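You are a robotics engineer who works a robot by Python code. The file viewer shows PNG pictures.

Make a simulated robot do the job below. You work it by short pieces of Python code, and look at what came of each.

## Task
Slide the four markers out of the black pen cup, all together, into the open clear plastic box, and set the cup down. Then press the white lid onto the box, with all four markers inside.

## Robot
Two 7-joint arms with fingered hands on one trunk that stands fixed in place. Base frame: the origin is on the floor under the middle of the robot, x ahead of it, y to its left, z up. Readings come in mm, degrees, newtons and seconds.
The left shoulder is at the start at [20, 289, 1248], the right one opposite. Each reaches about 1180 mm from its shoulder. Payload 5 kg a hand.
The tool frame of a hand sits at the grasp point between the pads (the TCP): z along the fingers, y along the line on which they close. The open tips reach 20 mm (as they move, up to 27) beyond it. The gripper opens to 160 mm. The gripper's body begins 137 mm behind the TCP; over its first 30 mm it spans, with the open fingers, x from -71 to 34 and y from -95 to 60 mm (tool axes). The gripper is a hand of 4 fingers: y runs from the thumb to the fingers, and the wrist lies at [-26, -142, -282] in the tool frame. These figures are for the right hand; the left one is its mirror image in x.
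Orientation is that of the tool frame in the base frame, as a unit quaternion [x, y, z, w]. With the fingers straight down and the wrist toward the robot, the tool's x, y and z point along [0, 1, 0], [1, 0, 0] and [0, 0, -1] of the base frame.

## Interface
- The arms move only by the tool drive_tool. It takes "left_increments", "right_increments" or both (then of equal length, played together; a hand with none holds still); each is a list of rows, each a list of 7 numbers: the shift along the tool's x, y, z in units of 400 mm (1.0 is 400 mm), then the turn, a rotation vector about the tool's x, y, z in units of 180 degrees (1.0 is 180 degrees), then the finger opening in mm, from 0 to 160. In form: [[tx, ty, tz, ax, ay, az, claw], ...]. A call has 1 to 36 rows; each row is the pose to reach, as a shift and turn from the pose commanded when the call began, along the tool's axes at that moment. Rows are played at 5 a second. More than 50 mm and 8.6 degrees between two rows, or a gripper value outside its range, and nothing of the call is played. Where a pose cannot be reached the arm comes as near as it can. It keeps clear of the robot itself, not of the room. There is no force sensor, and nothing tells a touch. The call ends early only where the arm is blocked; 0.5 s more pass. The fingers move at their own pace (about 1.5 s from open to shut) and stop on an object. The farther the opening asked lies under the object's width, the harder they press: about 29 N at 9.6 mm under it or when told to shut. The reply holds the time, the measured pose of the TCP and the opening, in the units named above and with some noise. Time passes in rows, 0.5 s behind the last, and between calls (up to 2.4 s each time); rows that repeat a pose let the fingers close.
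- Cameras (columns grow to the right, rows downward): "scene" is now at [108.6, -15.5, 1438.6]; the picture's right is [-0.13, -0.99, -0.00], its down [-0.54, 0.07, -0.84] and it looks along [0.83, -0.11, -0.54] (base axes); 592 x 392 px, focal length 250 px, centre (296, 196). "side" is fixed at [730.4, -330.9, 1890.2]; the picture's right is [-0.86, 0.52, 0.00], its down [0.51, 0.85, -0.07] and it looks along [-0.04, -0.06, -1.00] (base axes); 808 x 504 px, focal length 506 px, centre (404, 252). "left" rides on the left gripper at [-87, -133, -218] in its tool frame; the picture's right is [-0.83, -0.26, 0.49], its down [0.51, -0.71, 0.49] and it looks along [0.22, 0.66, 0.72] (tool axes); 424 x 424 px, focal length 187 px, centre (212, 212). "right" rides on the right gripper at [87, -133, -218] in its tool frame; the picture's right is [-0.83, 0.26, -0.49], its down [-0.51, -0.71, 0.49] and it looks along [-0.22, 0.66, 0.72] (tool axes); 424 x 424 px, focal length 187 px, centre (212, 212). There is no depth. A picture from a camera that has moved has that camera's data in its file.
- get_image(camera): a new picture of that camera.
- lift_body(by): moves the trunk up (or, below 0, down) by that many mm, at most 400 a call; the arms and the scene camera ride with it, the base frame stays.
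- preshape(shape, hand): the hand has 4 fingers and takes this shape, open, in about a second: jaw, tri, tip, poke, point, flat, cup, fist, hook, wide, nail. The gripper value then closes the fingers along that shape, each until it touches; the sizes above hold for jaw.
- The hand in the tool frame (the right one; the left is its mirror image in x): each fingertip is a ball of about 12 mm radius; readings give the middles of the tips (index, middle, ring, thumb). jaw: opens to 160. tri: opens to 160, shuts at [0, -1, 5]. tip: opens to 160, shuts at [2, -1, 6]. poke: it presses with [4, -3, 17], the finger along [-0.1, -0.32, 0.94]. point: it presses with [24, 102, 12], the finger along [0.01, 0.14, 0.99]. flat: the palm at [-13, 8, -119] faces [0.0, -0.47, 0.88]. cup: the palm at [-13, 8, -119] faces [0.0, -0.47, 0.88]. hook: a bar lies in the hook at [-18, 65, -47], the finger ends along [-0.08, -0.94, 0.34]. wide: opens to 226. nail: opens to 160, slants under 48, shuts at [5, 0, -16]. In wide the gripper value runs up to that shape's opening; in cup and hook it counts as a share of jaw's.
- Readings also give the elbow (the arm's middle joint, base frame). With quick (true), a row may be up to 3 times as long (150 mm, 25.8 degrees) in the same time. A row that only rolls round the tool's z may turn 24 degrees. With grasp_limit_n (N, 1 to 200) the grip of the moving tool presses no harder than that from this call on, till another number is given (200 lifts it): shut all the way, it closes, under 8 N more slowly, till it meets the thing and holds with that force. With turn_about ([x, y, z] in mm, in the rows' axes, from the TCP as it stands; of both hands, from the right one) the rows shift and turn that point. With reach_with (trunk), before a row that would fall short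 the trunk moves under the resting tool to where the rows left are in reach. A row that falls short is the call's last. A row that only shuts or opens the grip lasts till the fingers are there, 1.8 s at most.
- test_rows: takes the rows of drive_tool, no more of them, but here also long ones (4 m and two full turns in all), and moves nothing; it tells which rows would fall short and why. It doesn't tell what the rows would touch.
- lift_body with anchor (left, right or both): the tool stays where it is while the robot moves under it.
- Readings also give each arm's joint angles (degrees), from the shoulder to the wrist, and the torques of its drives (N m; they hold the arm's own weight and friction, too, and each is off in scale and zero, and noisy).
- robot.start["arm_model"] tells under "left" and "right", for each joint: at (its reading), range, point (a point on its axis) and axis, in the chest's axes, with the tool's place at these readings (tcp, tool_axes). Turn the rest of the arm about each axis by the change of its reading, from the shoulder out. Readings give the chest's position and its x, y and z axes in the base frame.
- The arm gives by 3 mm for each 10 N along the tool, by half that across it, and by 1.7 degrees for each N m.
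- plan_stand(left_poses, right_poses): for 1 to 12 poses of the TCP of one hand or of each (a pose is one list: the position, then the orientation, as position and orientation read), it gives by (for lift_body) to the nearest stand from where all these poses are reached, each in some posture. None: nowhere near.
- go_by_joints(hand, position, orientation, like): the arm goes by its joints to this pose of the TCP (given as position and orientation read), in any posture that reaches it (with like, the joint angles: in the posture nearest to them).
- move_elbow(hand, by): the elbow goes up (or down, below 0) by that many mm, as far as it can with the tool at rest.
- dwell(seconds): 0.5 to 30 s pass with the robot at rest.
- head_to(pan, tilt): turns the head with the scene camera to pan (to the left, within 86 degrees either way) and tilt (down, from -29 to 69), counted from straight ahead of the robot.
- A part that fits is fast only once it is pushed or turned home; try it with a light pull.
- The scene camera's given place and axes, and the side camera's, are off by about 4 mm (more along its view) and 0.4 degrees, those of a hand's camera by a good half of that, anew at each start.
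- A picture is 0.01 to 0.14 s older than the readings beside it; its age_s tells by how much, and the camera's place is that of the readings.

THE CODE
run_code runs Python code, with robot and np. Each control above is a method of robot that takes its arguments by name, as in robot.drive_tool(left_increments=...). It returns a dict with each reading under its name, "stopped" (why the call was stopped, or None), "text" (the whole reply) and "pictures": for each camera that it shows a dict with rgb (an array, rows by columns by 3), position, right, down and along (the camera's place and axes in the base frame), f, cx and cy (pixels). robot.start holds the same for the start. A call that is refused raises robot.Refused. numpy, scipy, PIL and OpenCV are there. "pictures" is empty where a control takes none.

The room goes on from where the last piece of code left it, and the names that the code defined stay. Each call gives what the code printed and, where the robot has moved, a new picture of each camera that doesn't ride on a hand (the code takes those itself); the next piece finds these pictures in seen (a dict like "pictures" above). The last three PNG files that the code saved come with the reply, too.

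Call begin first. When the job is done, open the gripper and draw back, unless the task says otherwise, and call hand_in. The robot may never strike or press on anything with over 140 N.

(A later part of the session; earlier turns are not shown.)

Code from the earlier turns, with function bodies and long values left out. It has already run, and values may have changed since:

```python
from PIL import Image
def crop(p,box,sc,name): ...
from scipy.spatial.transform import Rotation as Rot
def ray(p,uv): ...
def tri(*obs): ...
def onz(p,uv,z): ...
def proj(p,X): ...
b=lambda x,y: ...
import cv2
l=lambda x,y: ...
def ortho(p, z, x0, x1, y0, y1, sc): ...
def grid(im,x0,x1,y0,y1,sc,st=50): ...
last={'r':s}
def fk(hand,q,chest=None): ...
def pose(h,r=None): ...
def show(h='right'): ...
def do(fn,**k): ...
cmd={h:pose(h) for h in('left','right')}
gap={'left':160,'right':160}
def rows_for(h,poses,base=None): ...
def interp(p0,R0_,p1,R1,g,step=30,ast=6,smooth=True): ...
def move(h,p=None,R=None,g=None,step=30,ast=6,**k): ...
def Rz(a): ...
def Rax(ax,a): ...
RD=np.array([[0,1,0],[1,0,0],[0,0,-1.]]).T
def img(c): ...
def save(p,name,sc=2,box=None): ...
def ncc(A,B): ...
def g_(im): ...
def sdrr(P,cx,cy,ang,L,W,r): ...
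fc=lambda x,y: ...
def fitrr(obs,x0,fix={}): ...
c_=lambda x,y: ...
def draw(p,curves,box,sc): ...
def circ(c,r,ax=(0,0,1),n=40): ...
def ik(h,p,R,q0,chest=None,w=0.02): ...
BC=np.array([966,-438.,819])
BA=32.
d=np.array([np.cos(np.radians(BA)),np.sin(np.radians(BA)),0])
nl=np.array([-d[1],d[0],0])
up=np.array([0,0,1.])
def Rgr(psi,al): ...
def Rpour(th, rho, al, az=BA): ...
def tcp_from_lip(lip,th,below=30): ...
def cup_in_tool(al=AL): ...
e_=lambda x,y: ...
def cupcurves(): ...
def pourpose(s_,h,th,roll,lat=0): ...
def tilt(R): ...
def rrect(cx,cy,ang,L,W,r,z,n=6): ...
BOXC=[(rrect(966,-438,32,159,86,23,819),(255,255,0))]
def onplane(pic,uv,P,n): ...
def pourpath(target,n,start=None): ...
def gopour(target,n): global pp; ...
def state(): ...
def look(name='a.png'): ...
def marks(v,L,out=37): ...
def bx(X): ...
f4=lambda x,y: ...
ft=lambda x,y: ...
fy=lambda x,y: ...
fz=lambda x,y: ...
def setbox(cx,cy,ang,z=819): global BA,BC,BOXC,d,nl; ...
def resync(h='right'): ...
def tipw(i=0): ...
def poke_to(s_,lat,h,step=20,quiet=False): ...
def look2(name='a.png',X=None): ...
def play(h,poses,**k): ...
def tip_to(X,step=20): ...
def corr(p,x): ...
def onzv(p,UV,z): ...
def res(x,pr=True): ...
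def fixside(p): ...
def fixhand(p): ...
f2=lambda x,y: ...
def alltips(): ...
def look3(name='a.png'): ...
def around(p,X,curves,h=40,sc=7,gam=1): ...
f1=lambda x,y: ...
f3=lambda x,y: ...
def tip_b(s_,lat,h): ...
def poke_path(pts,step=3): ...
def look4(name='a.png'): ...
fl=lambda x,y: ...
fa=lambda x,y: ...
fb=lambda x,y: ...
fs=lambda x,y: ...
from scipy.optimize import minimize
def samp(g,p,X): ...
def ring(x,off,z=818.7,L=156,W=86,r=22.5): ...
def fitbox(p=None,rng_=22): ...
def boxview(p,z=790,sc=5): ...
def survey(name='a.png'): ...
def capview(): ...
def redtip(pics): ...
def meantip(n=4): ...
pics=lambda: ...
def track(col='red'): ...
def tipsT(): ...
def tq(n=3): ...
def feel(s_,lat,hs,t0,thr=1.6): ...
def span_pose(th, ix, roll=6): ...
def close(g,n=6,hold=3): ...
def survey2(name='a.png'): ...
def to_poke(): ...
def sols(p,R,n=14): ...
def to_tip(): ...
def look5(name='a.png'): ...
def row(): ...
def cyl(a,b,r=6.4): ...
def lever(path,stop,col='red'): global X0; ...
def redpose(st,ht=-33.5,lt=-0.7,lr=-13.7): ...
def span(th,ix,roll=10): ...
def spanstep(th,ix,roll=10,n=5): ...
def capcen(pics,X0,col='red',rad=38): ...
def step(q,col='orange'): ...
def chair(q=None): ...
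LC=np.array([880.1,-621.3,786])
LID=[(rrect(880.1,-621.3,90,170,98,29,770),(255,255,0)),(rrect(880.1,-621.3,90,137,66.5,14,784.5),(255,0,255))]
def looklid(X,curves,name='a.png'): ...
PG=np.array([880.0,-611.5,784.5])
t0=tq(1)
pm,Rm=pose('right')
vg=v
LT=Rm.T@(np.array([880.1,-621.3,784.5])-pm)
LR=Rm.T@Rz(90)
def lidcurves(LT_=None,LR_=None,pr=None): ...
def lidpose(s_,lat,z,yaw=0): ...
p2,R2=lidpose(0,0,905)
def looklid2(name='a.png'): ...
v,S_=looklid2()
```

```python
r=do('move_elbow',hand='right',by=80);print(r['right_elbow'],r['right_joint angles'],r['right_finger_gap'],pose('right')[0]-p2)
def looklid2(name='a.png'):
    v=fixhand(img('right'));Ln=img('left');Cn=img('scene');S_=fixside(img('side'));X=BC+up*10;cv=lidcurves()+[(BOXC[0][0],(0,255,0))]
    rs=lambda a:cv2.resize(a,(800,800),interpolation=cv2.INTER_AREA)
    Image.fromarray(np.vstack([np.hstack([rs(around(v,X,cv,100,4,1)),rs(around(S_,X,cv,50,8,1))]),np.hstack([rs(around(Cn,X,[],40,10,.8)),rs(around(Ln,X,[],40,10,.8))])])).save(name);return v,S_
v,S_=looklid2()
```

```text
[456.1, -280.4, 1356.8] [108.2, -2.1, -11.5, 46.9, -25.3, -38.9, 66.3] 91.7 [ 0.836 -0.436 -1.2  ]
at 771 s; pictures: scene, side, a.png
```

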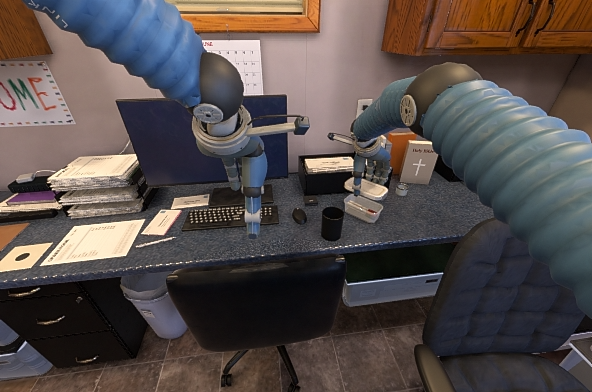

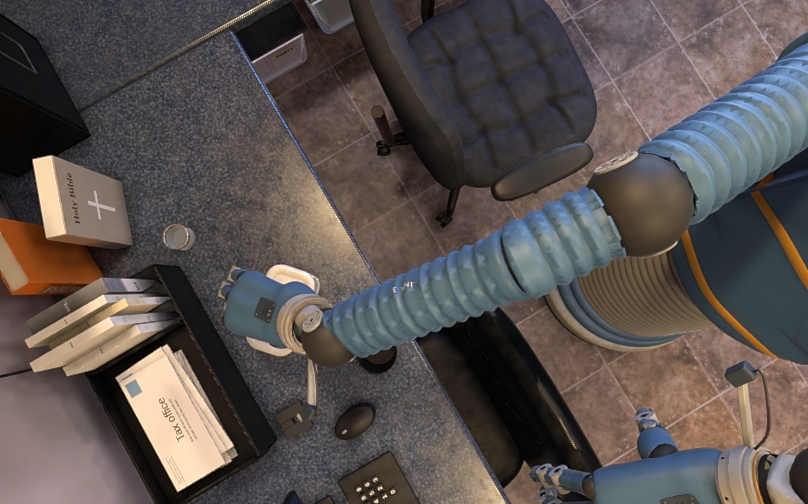

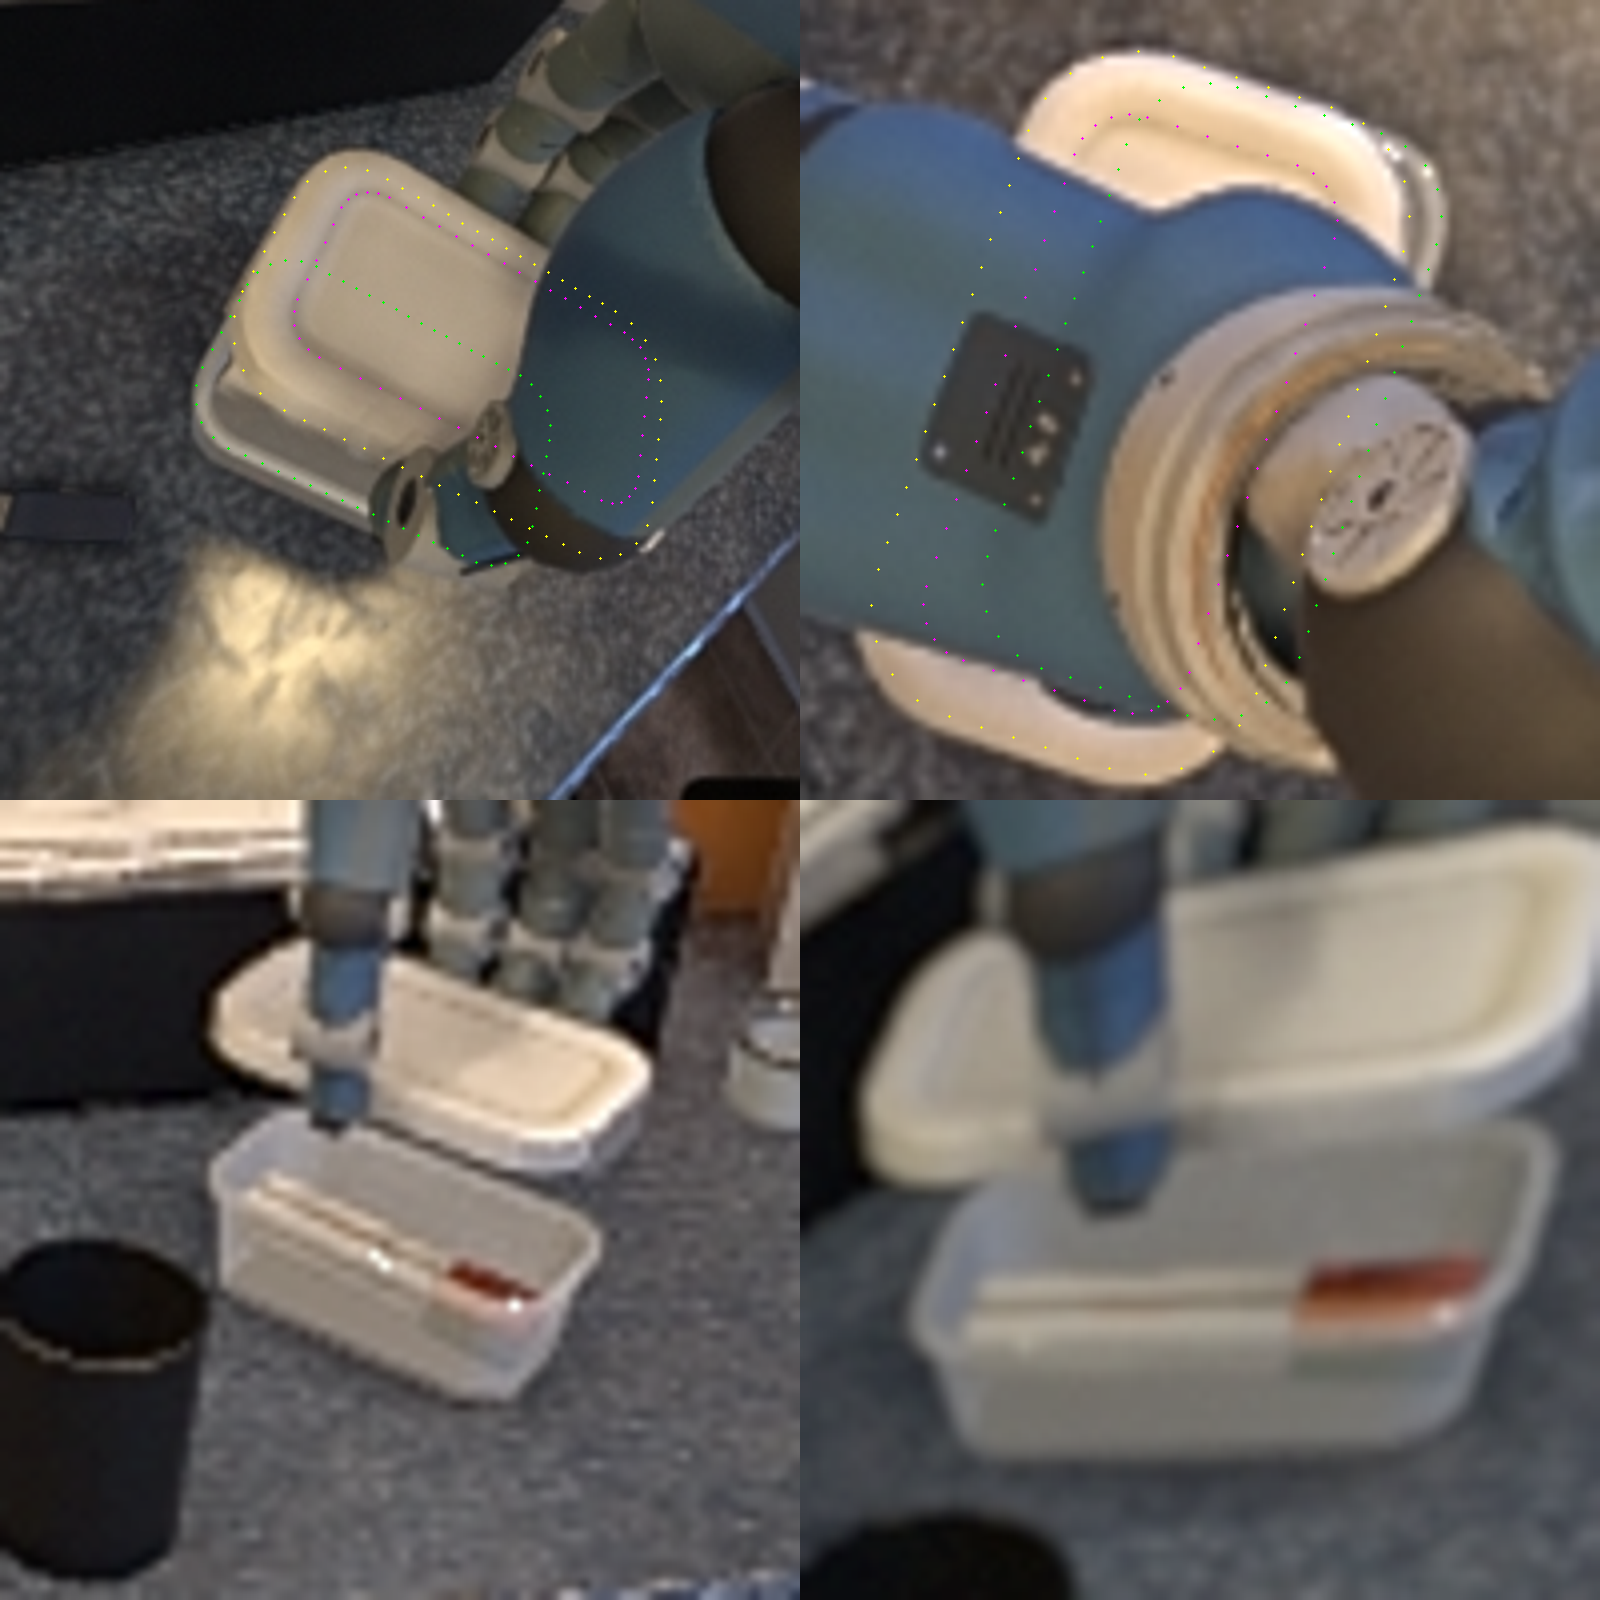

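```python
def lidnow():
    pm,Rm=pose('right');C=pm+Rm@LT;RL=Rm@LR;rv=np.degrees(Rot.from_matrix(Rz(BA).T@RL).as_rotvec())
    return np.round([(C-BC)@d,(C-BC)@nl,C[2]],1),np.round(rv,2)
CO=np.zeros(2)
def lidto(z,step=4,fb=0.7):
    global CO
    p_,R_=lidpose(-CO[0],-CO[1],z);move('right',p_,R_,step=step);c,rv=lidnow();print('  lid',c,rv,'gap',last['r']['right_finger_gap'],'tq',np.round(last['r']['right_joint torques'],1));CO=CO+fb*c[:2];return c
lidto(875,8);lidto(862);lidto(853,3)
v,S_=looklid2()
```

```text
err [ 0.636  0.764 -0.1  ] [ 0.16   0.122 -0.134]
  lid [  1.    0.2 874.9] [ 0.2  -0.01 -0.13] gap 91.7 tq [ 63.2  -1.4  -6.8 -21.8  -2.    1.7   0.3]
err [ 0.367 -0.267  0.3  ] [ 0.16   0.122 -0.134]
  lid [ -0.6  -0.6 862.3] [ 0.2  -0.01 -0.13] gap 91.7 tq [ 63.4  -1.8  -7.4 -21.6  -2.1   1.8   0.2]
err [ 0.332 -1.059  0.4  ] [ 0.16   0.122 -0.134]
  lid [ -0.7  -0.7 853.4] [ 0.2  -0.01 -0.13] gap 91.7 tq [ 62.7  -0.4  -6.5 -21.9  -2.    1.6   0.3]
at 776 s; pictures: scene, side, a.png
```

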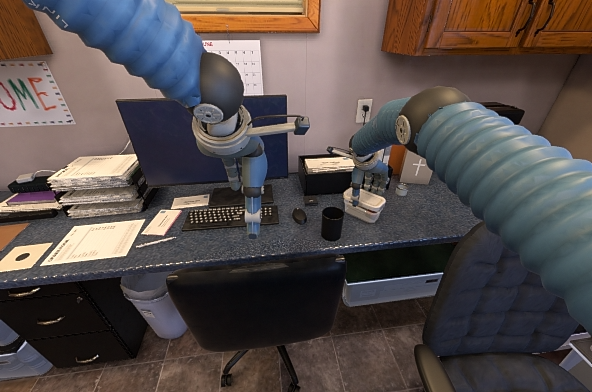

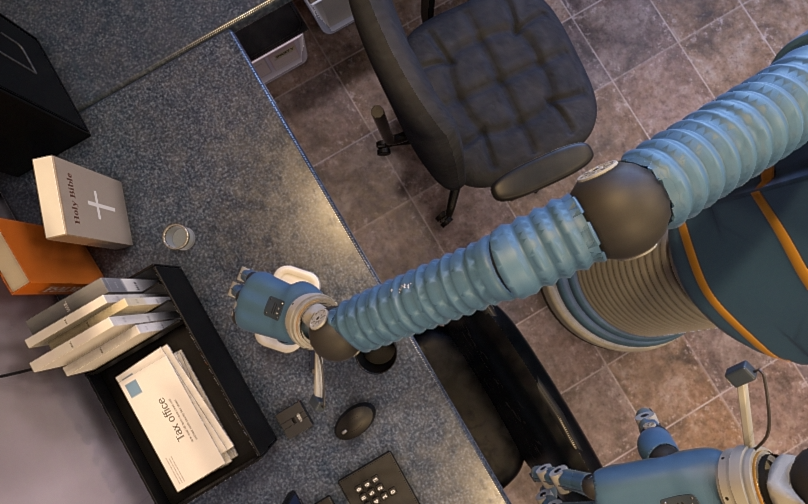

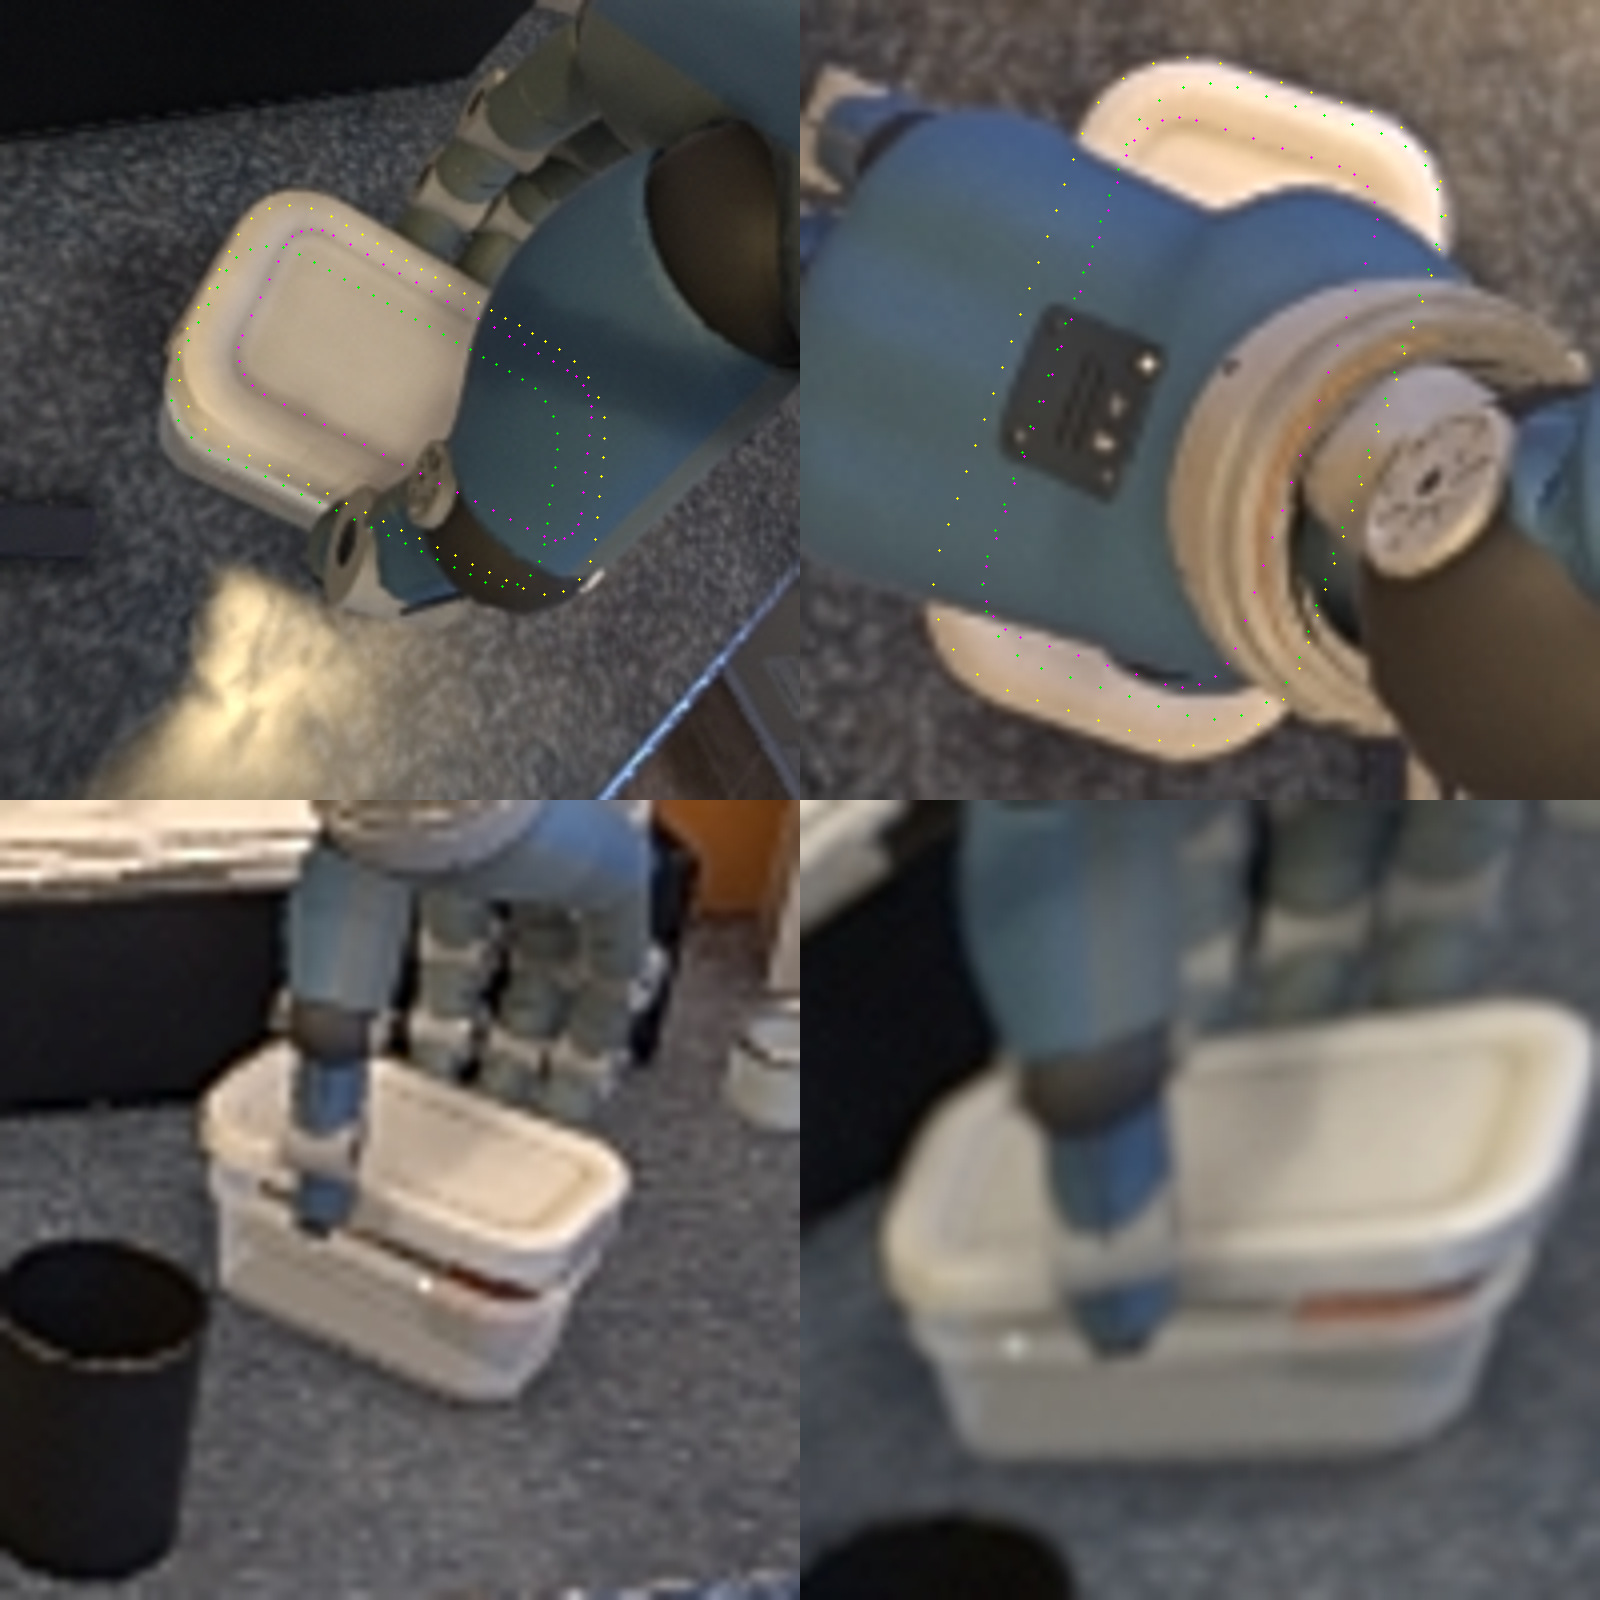

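```python
def lidto(z,step=4,fb=0.4,tg=np.array([-0.8,0])):
    global CO
    p_,R_=lidpose(tg[0]-CO[0],tg[1]-CO[1],z);play('right',interp(*cmd['right'],p_,R_,gap['right'],step,6));c,rv=lidnow();CO=CO+fb*(c[:2]-tg);return c,rv
CO=CO+np.array([0.8,0])*0   # keep
c,rv=lidto(850,fb=0.6);t0=tq(2);print(c,rv)
for z in np.arange(847.5,819,-2.5):
    c,rv=lidto(z);dt=tq(1)-t0
    print(z,c,rv,'dt',np.round(dt,1),'gap',last['r']['right_finger_gap'])
    if -dt[0]+dt[3]>5.5 or c[2]-z>2.5: break
v,S_=looklid2()
```

```text
[ -1.5  -0.1 850. ] [ 0.2  -0.01 -0.13]
847.5 [ -1.5   0.2 848.6] [ 0.2  -0.01 -0.13] dt [-0.2 -0.2 -0.4  0.2 -0.1 -0.1  0. ] gap 91.1
845.0 [ -0.8   0.  845.3] [ 0.2  -0.01 -0.13] dt [-0.4 -0.3 -0.8 -0.1  0.  -0.  -0.1] gap 91.3
842.5 [ -1.2  -0.  843.4] [ 0.2  -0.01 -0.13] dt [ 0.1 -0.6 -0.2  0.3  0.1  0.   0. ] gap 91.3
840.0 [  0.1  -0.8 838.9] [ 0.2  -0.01 -0.13] dt [ 0.9 -0.5 -0.1  0.8 -0.   0.2  0.1] gap 92.0
837.5 [  0.9  -0.  837.3] [ 0.2  -0.01 -0.13] dt [ 1.4  0.  -0.8  0.6 -0.1  0.1  0. ] gap 92.0
835.0 [  0.3   0.6 834.9] [ 0.2  -0.01 -0.13] dt [ 0.8  0.1 -0.7  0.8  0.1 -0.1 -0. ] gap 92.0
832.5 [ -0.3  -0.3 833.8] [ 0.16 -0.12 -0.03] dt [-2.4 -0.4  0.2  1.9  0.1 -0.4  0. ] gap 92.0
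830.0 [ -0.4  -0.2 833.5] [ 0.01 -0.19 -0.03] dt [-5.9  0.4  0.4  3.3  0.3 -0.5  0. ] gap 92.0
at 787 s; pictures: scene, side, a.png
```

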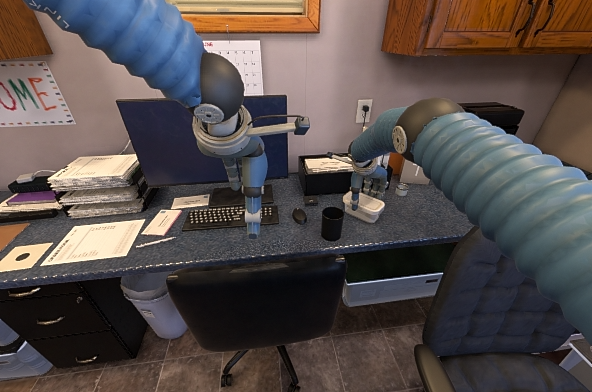

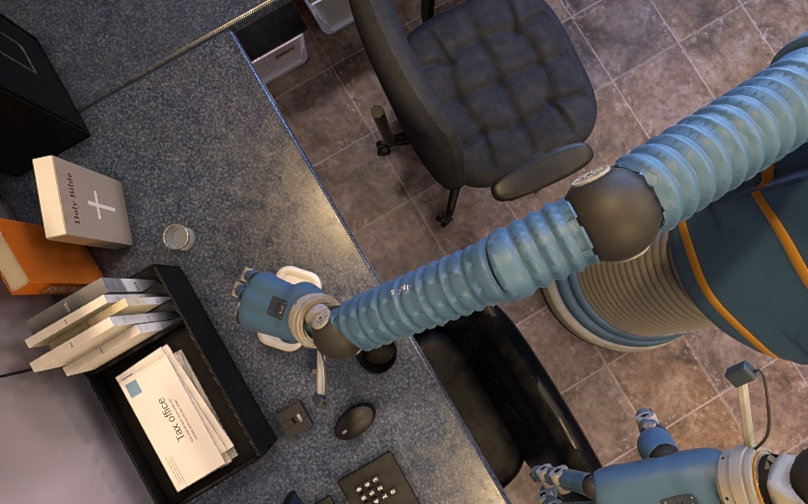

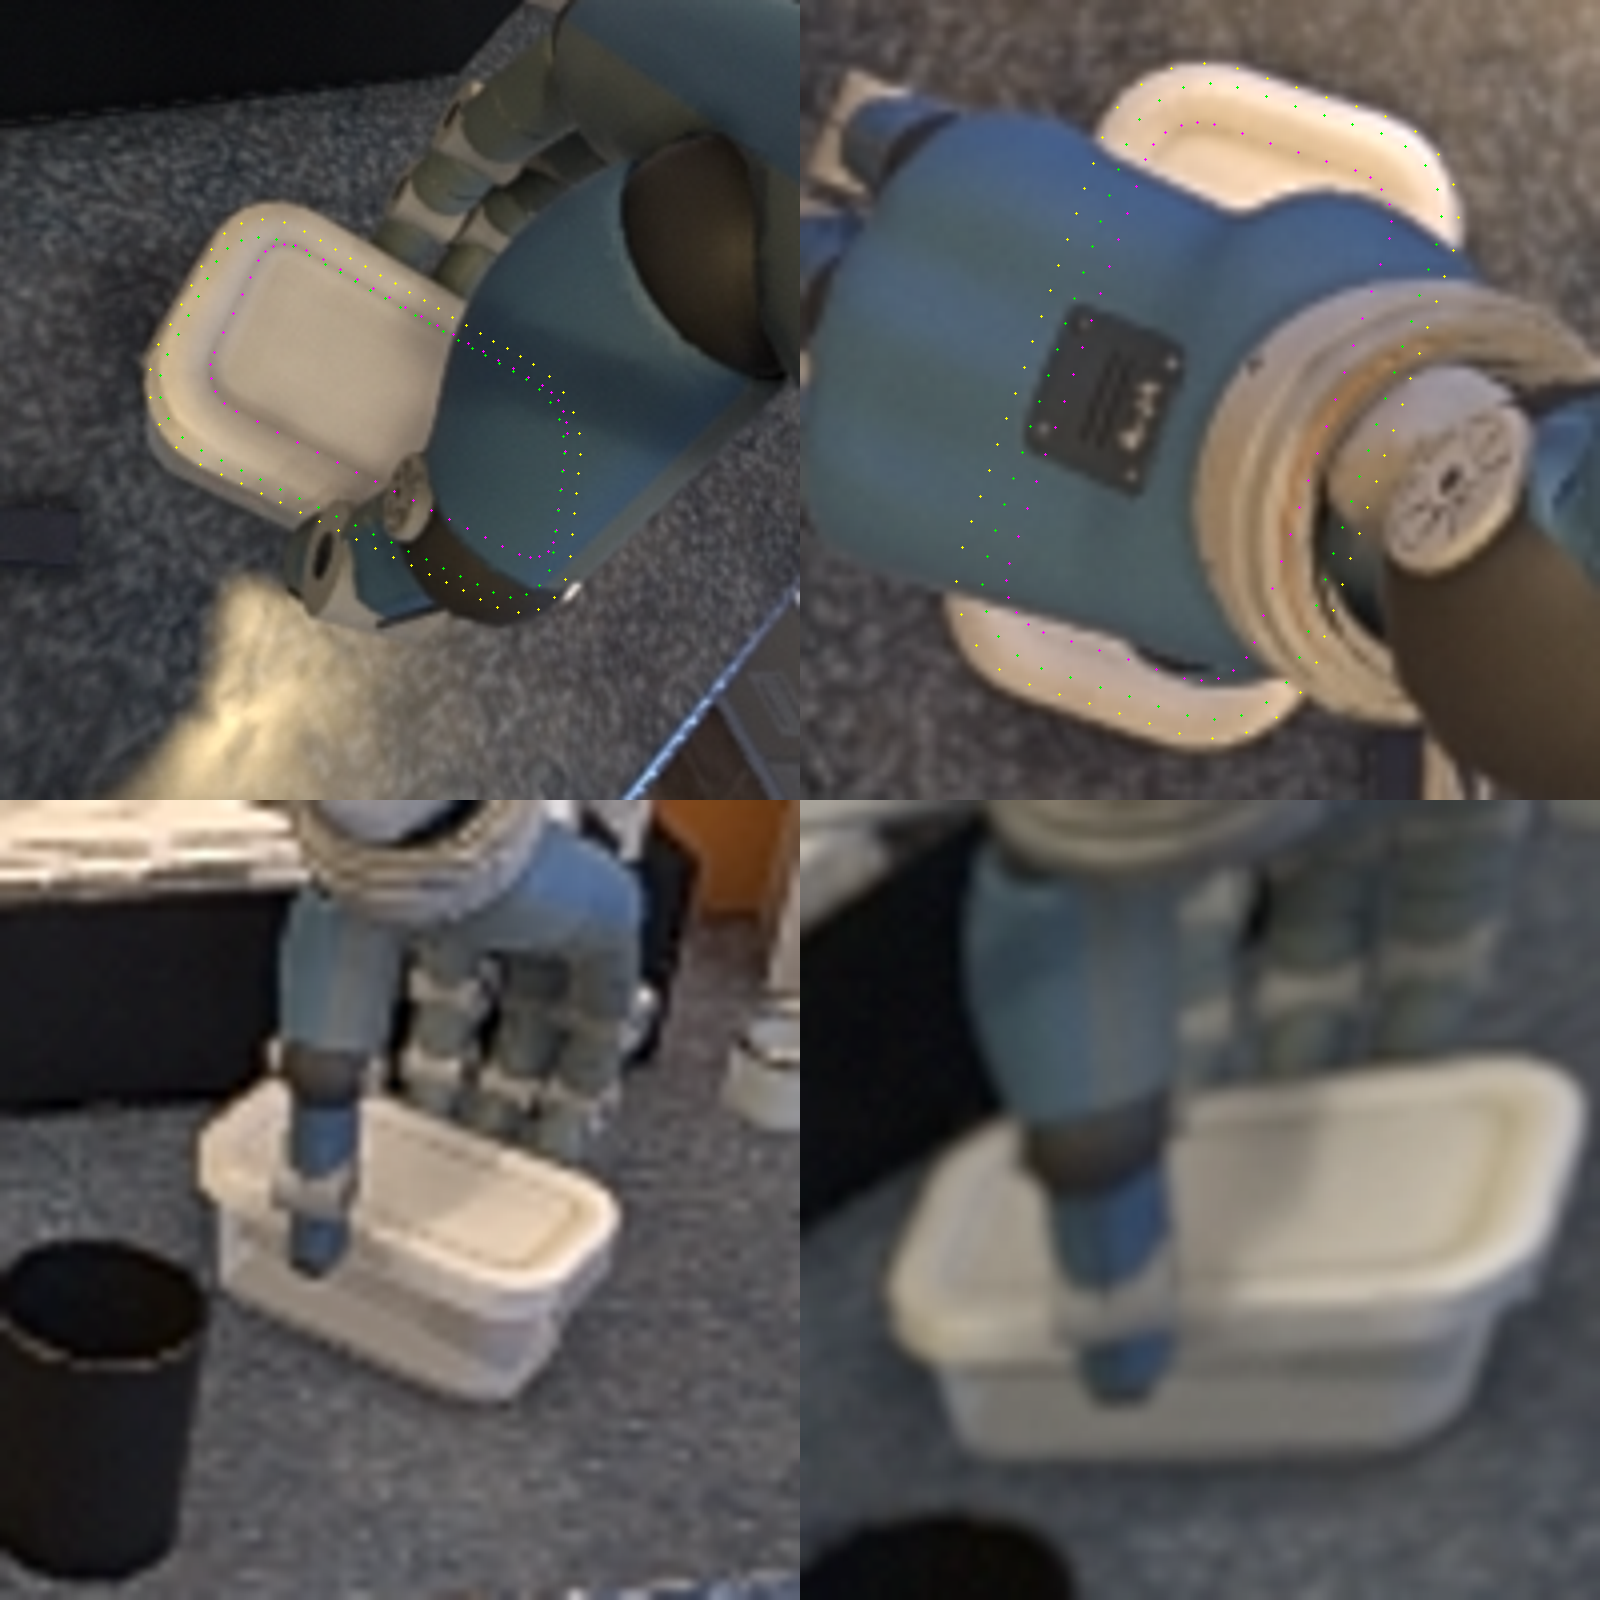

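```python
c,rv=lidto(833,fb=0)
close(108,12,4);close(128,200,3)
move('right',cmd['right'][0]+up*20,step=5);move('right',cmd['right'][0]+up*70,step=20)
p3,R3=cmd['right'][0].copy(),cmd['right'][1].copy()
va=fixhand(img('right'))
move('right',[880,-600,980],Rz(-10)@Rax([0,-1,0],10)@RD,step=25);print(chair(),last['r']['right_joint angles'])
vb=fixhand(img('right'));S_=fixside(img('side'));Ln0=img('left');Cn0=img('scene')
def lidat(z,s_=0,lat=0):
    C=tip_b(s_,lat,0);return [(rrect(C[0],C[1],BA,168,97,28,z-10.5),(255,255,0)),(rrect(C[0],C[1],BA,137,66.5,14,z),(255,0,255))]
rs=lambda a,n=800:cv2.resize(a,(n,n),interpolation=cv2.INTER_AREA)
X=BC+up*0
Image.fromarray(np.vstack([np.hstack([rs(around(vb,X,lidat(834),50,8,1.2)),rs(around(S_,X,lidat(834),50,8,1.3))]),np.hstack([rs(around(va,X,lidat(834),66.7,6,1.2)),rs(around(Ln0,X,[],40,10,.8))])])).save('a.png')
```

```text
g 108 108.1 [array([ 19.4, -66. ,   8.4]), array([ 8.8, 68. , 10.6])]
g 128 129.0 [array([ 20.4, -76.2,   7.2]), array([ 8.1, 77.7, 10.5])]
err [ 0.294  0.936 -0.7  ] [ 0.374  0.203 -0.026]
err [ 1.094 -0.264  0.8  ] [ 0.226  0.269 -0.026]
err [-1.8 -2.2 -0.6] [ 0.066  0.055 -0.016]
155 [129.2, 33.1, 2.9, 75.1, -48.3, -6.4, 21.7]
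at 798 s; pictures: scene, side, a.png
```

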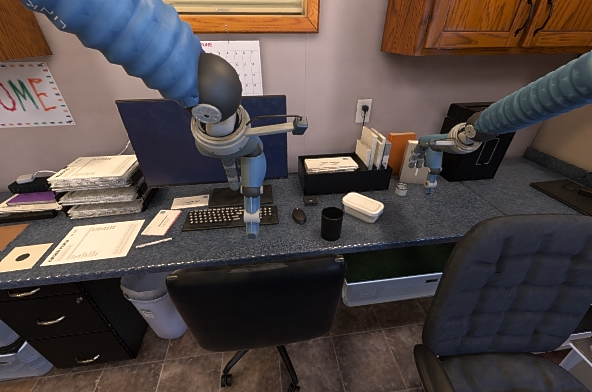

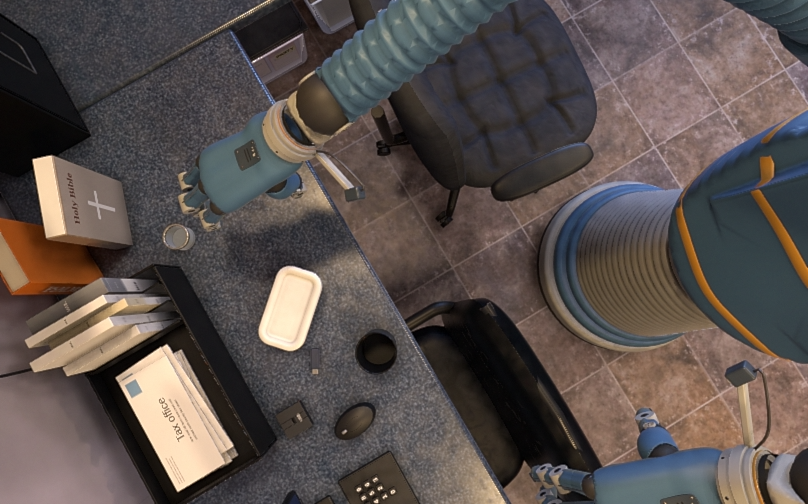

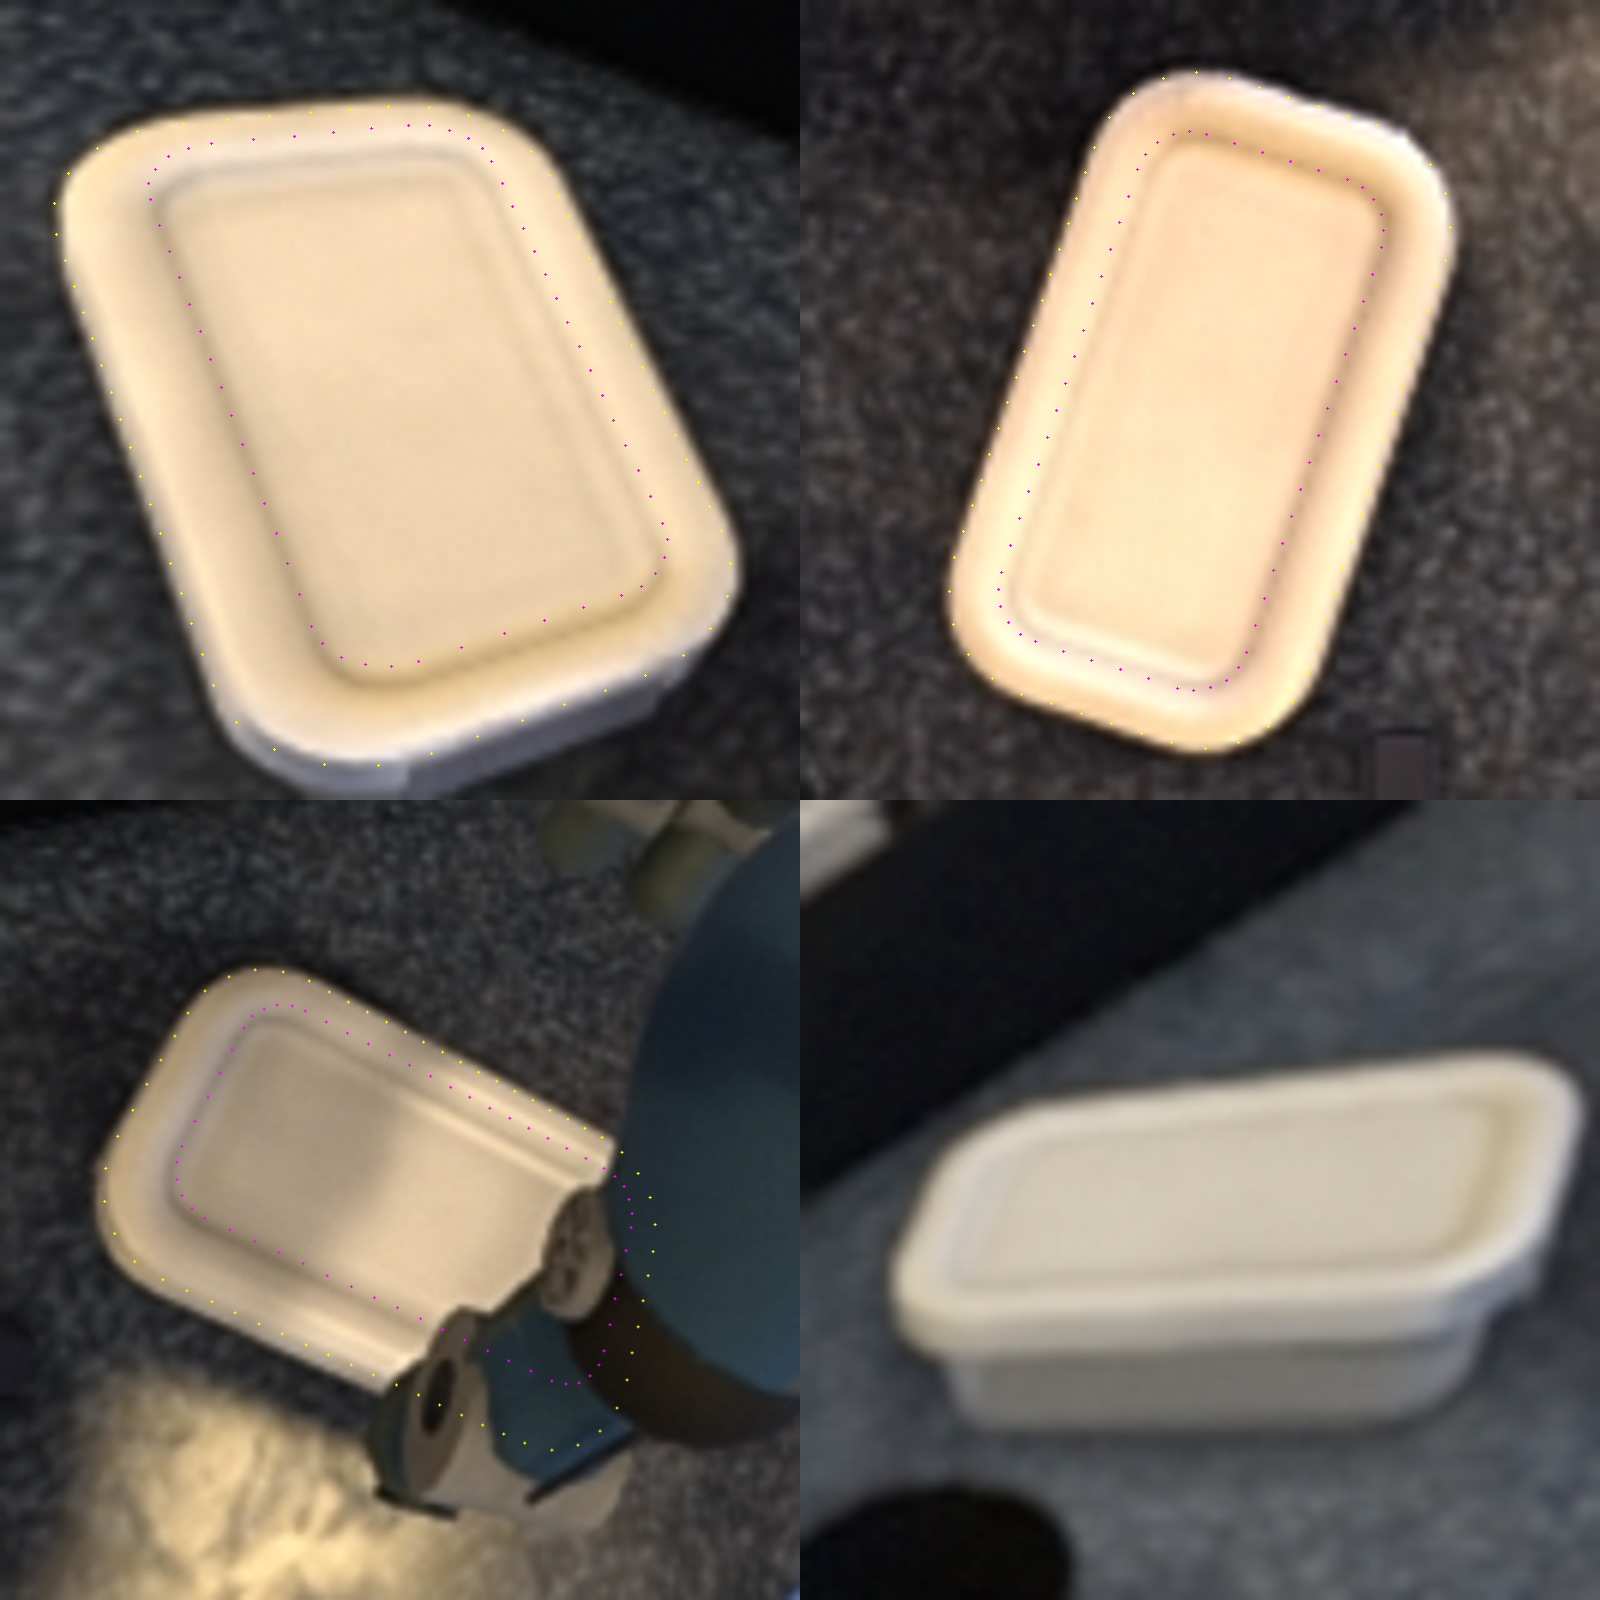

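```python
def ringL(x,off,z0=0):
    P=rrect(0,0,0,137+2*off,66.5+2*off,14+off,0,8);R_=Rz(BA+x[3])@Rot.from_rotvec(np.radians([x[4],x[5],0])).as_matrix()
    return P@R_.T+BC*[1,1,0]+d*x[0]+nl*x[1]+up*x[2]
def fitlid(P_,x0,free=(0,1,2,3,4,5)):
    G=[cv2.GaussianBlur(cv2.cvtColor(p_['rgb'],cv2.COLOR_RGB2GRAY).astype(float),(0,0),.5) for p_ in P_];x0=np.array(x0,float)
    def sc(y):
        x=x0.copy();x[list(free)]=y;t=0
        for g,p_ in zip(G,P_):
            c=samp(g,p_,ringL(x,0));o=samp(g,p_,ringL(x,3));i=samp(g,p_,ringL(x,-3));t+=np.mean(np.clip(o+i-2*c,-15,25)*(c>110))
        return -t
    best=min((sc((x0+[0,0,dz,0,0,0])[list(free)]),dz) for dz in range(-8,9));x0[2]+=best[1]
    o=minimize(sc,x0[list(free)],method='Nelder-Mead',options=dict(xatol=.02,fatol=.001,initial_simplex=x0[list(free)]+np.vstack([np.zeros(len(free)),np.eye(len(free))*.8])));x0[list(free)]=o.x;return np.round(x0,2),round(-o.fun,1)
xf,sc_=fitlid([va,vb,S_],[0,0,829,0,0,0]);print(xf,sc_);print(fitlid([va,vb,S_],[0,0,829,0,0,0],(0,1,2,3)))
cv=[(ringL(xf,0),(255,0,255))]
Image.fromarray(np.hstack([rs(around(vb,BC,cv,60,6,1.5),660),rs(around(S_,BC,cv,50,8,1.5),660),rs(around(va,BC,cv,66.7,6,1.2),660)])).save('a.png')
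```

```text
[ -0.02  -0.44 823.51  -0.12   1.94  -0.17] 51.8
(array([  0.02,  -0.66, 822.87,  -0.07,   0.  ,   0.  ]), np.float64(50.4))
at 798 s; pictures: a.png
```

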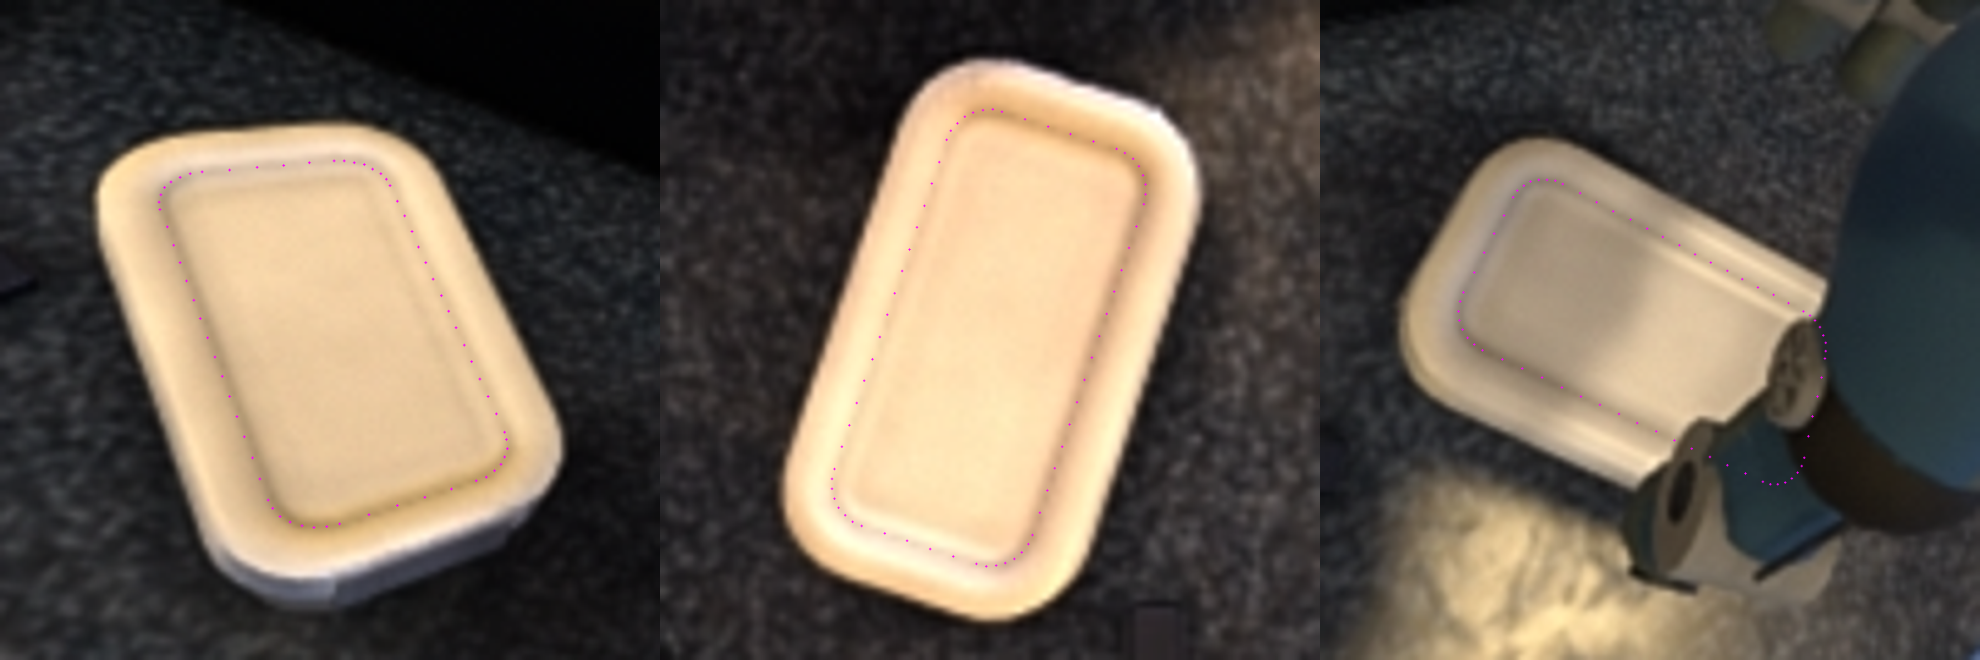

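```python
import inspect
print(pose('right'))
print(p3, R3)
print(last['r']['text'])
```

```text
(array([ 878.2, -602.2,  979.4]), array([[ 0.174,  0.97 ,  0.17 ],
       [ 0.985, -0.171, -0.029],
       [ 0.001,  0.173, -0.985]]))
[ 954.306 -413.436  924.4  ] [[ 0.749  0.663 -0.002]
 [ 0.663 -0.749  0.002]
 [-0.    -0.003 -1.   ]]
clock: 797.6
left_position: [600.0, 26.1, 1101.4]
left_orientation: [0.707, 0.707, 0.0, -0.001]
left_finger_gap: 159.6
left_shape: jaw
left_fingertips: [[-10.9, 91.2, 5.2], [18.9, 92.3, 5.6], [48.5, 93.1, 0.4], [0.5, -92.4, 3.1]]
left_joint angles: [155.2, 3.9, 37.4, 117.6, 99.7, 34.7, -85.2]
left_joint torques: [35.44, 10.67, 6.56, -19.72, -1.95, 0.04, 0.28]
left_elbow: [232.0, 299.0, 1648.6]
right_position: [878.2, -602.2, 979.4]
right_orientation: [0.763, 0.64, 0.056, 0.066]
right_finger_gap: 129.0
right_shape: jaw
right_fingertips: [[11.9, 75.8, 6.8], [-20.0, 76.3, 5.7], [-48.2, 77.6, 0.1], [-0.7, -78.1, 5.0]]
right_joint angles: [129.2, 33.1, 2.9, 75.1, -48.3, -6.4, 21.7]
right_joint torques: [51.34, -16.25, 10.0, -20.39, -0.12, 4.1, 0.33]
right_elbow: [333.1, -531.1, 1461.8]
right joints allow a turn about the tool's z of: [100.0, -60.0]
trunk travel left (down, up): [-253.0, 437.0]
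chest position: [9.9, -3.9, 1250.8]
chest axes: [[1.0, -0.0001, -0.0076], [0.0001, 1.0, 0.0032], [0.0076, -0.0032, 1.0]]
head pan, tilt: [-7.6, 32.6]
at 798 s; pictures: none, as the robot has not moved
```

```python
v0,S0=looklid2('a.png')
print(fitlid([v0,S0],[0,0,823,0,0,0]))
print(BC,BA,d,nl)
Image.fromarray(v0['rgb']).resize((848,848),Image.LANCZOS).save('b.png')
```

```text
(array([  0.53,  -0.65, 823.23,  -0.1 ,   1.75,   0.24]), np.float64(37.8))
[ 948.758 -419.735  819.   ] 41.581643192516054 [0.748 0.664 0.   ] [-0.664  0.748  0.   ]
at 798 s; pictures: a.png, b.png
```

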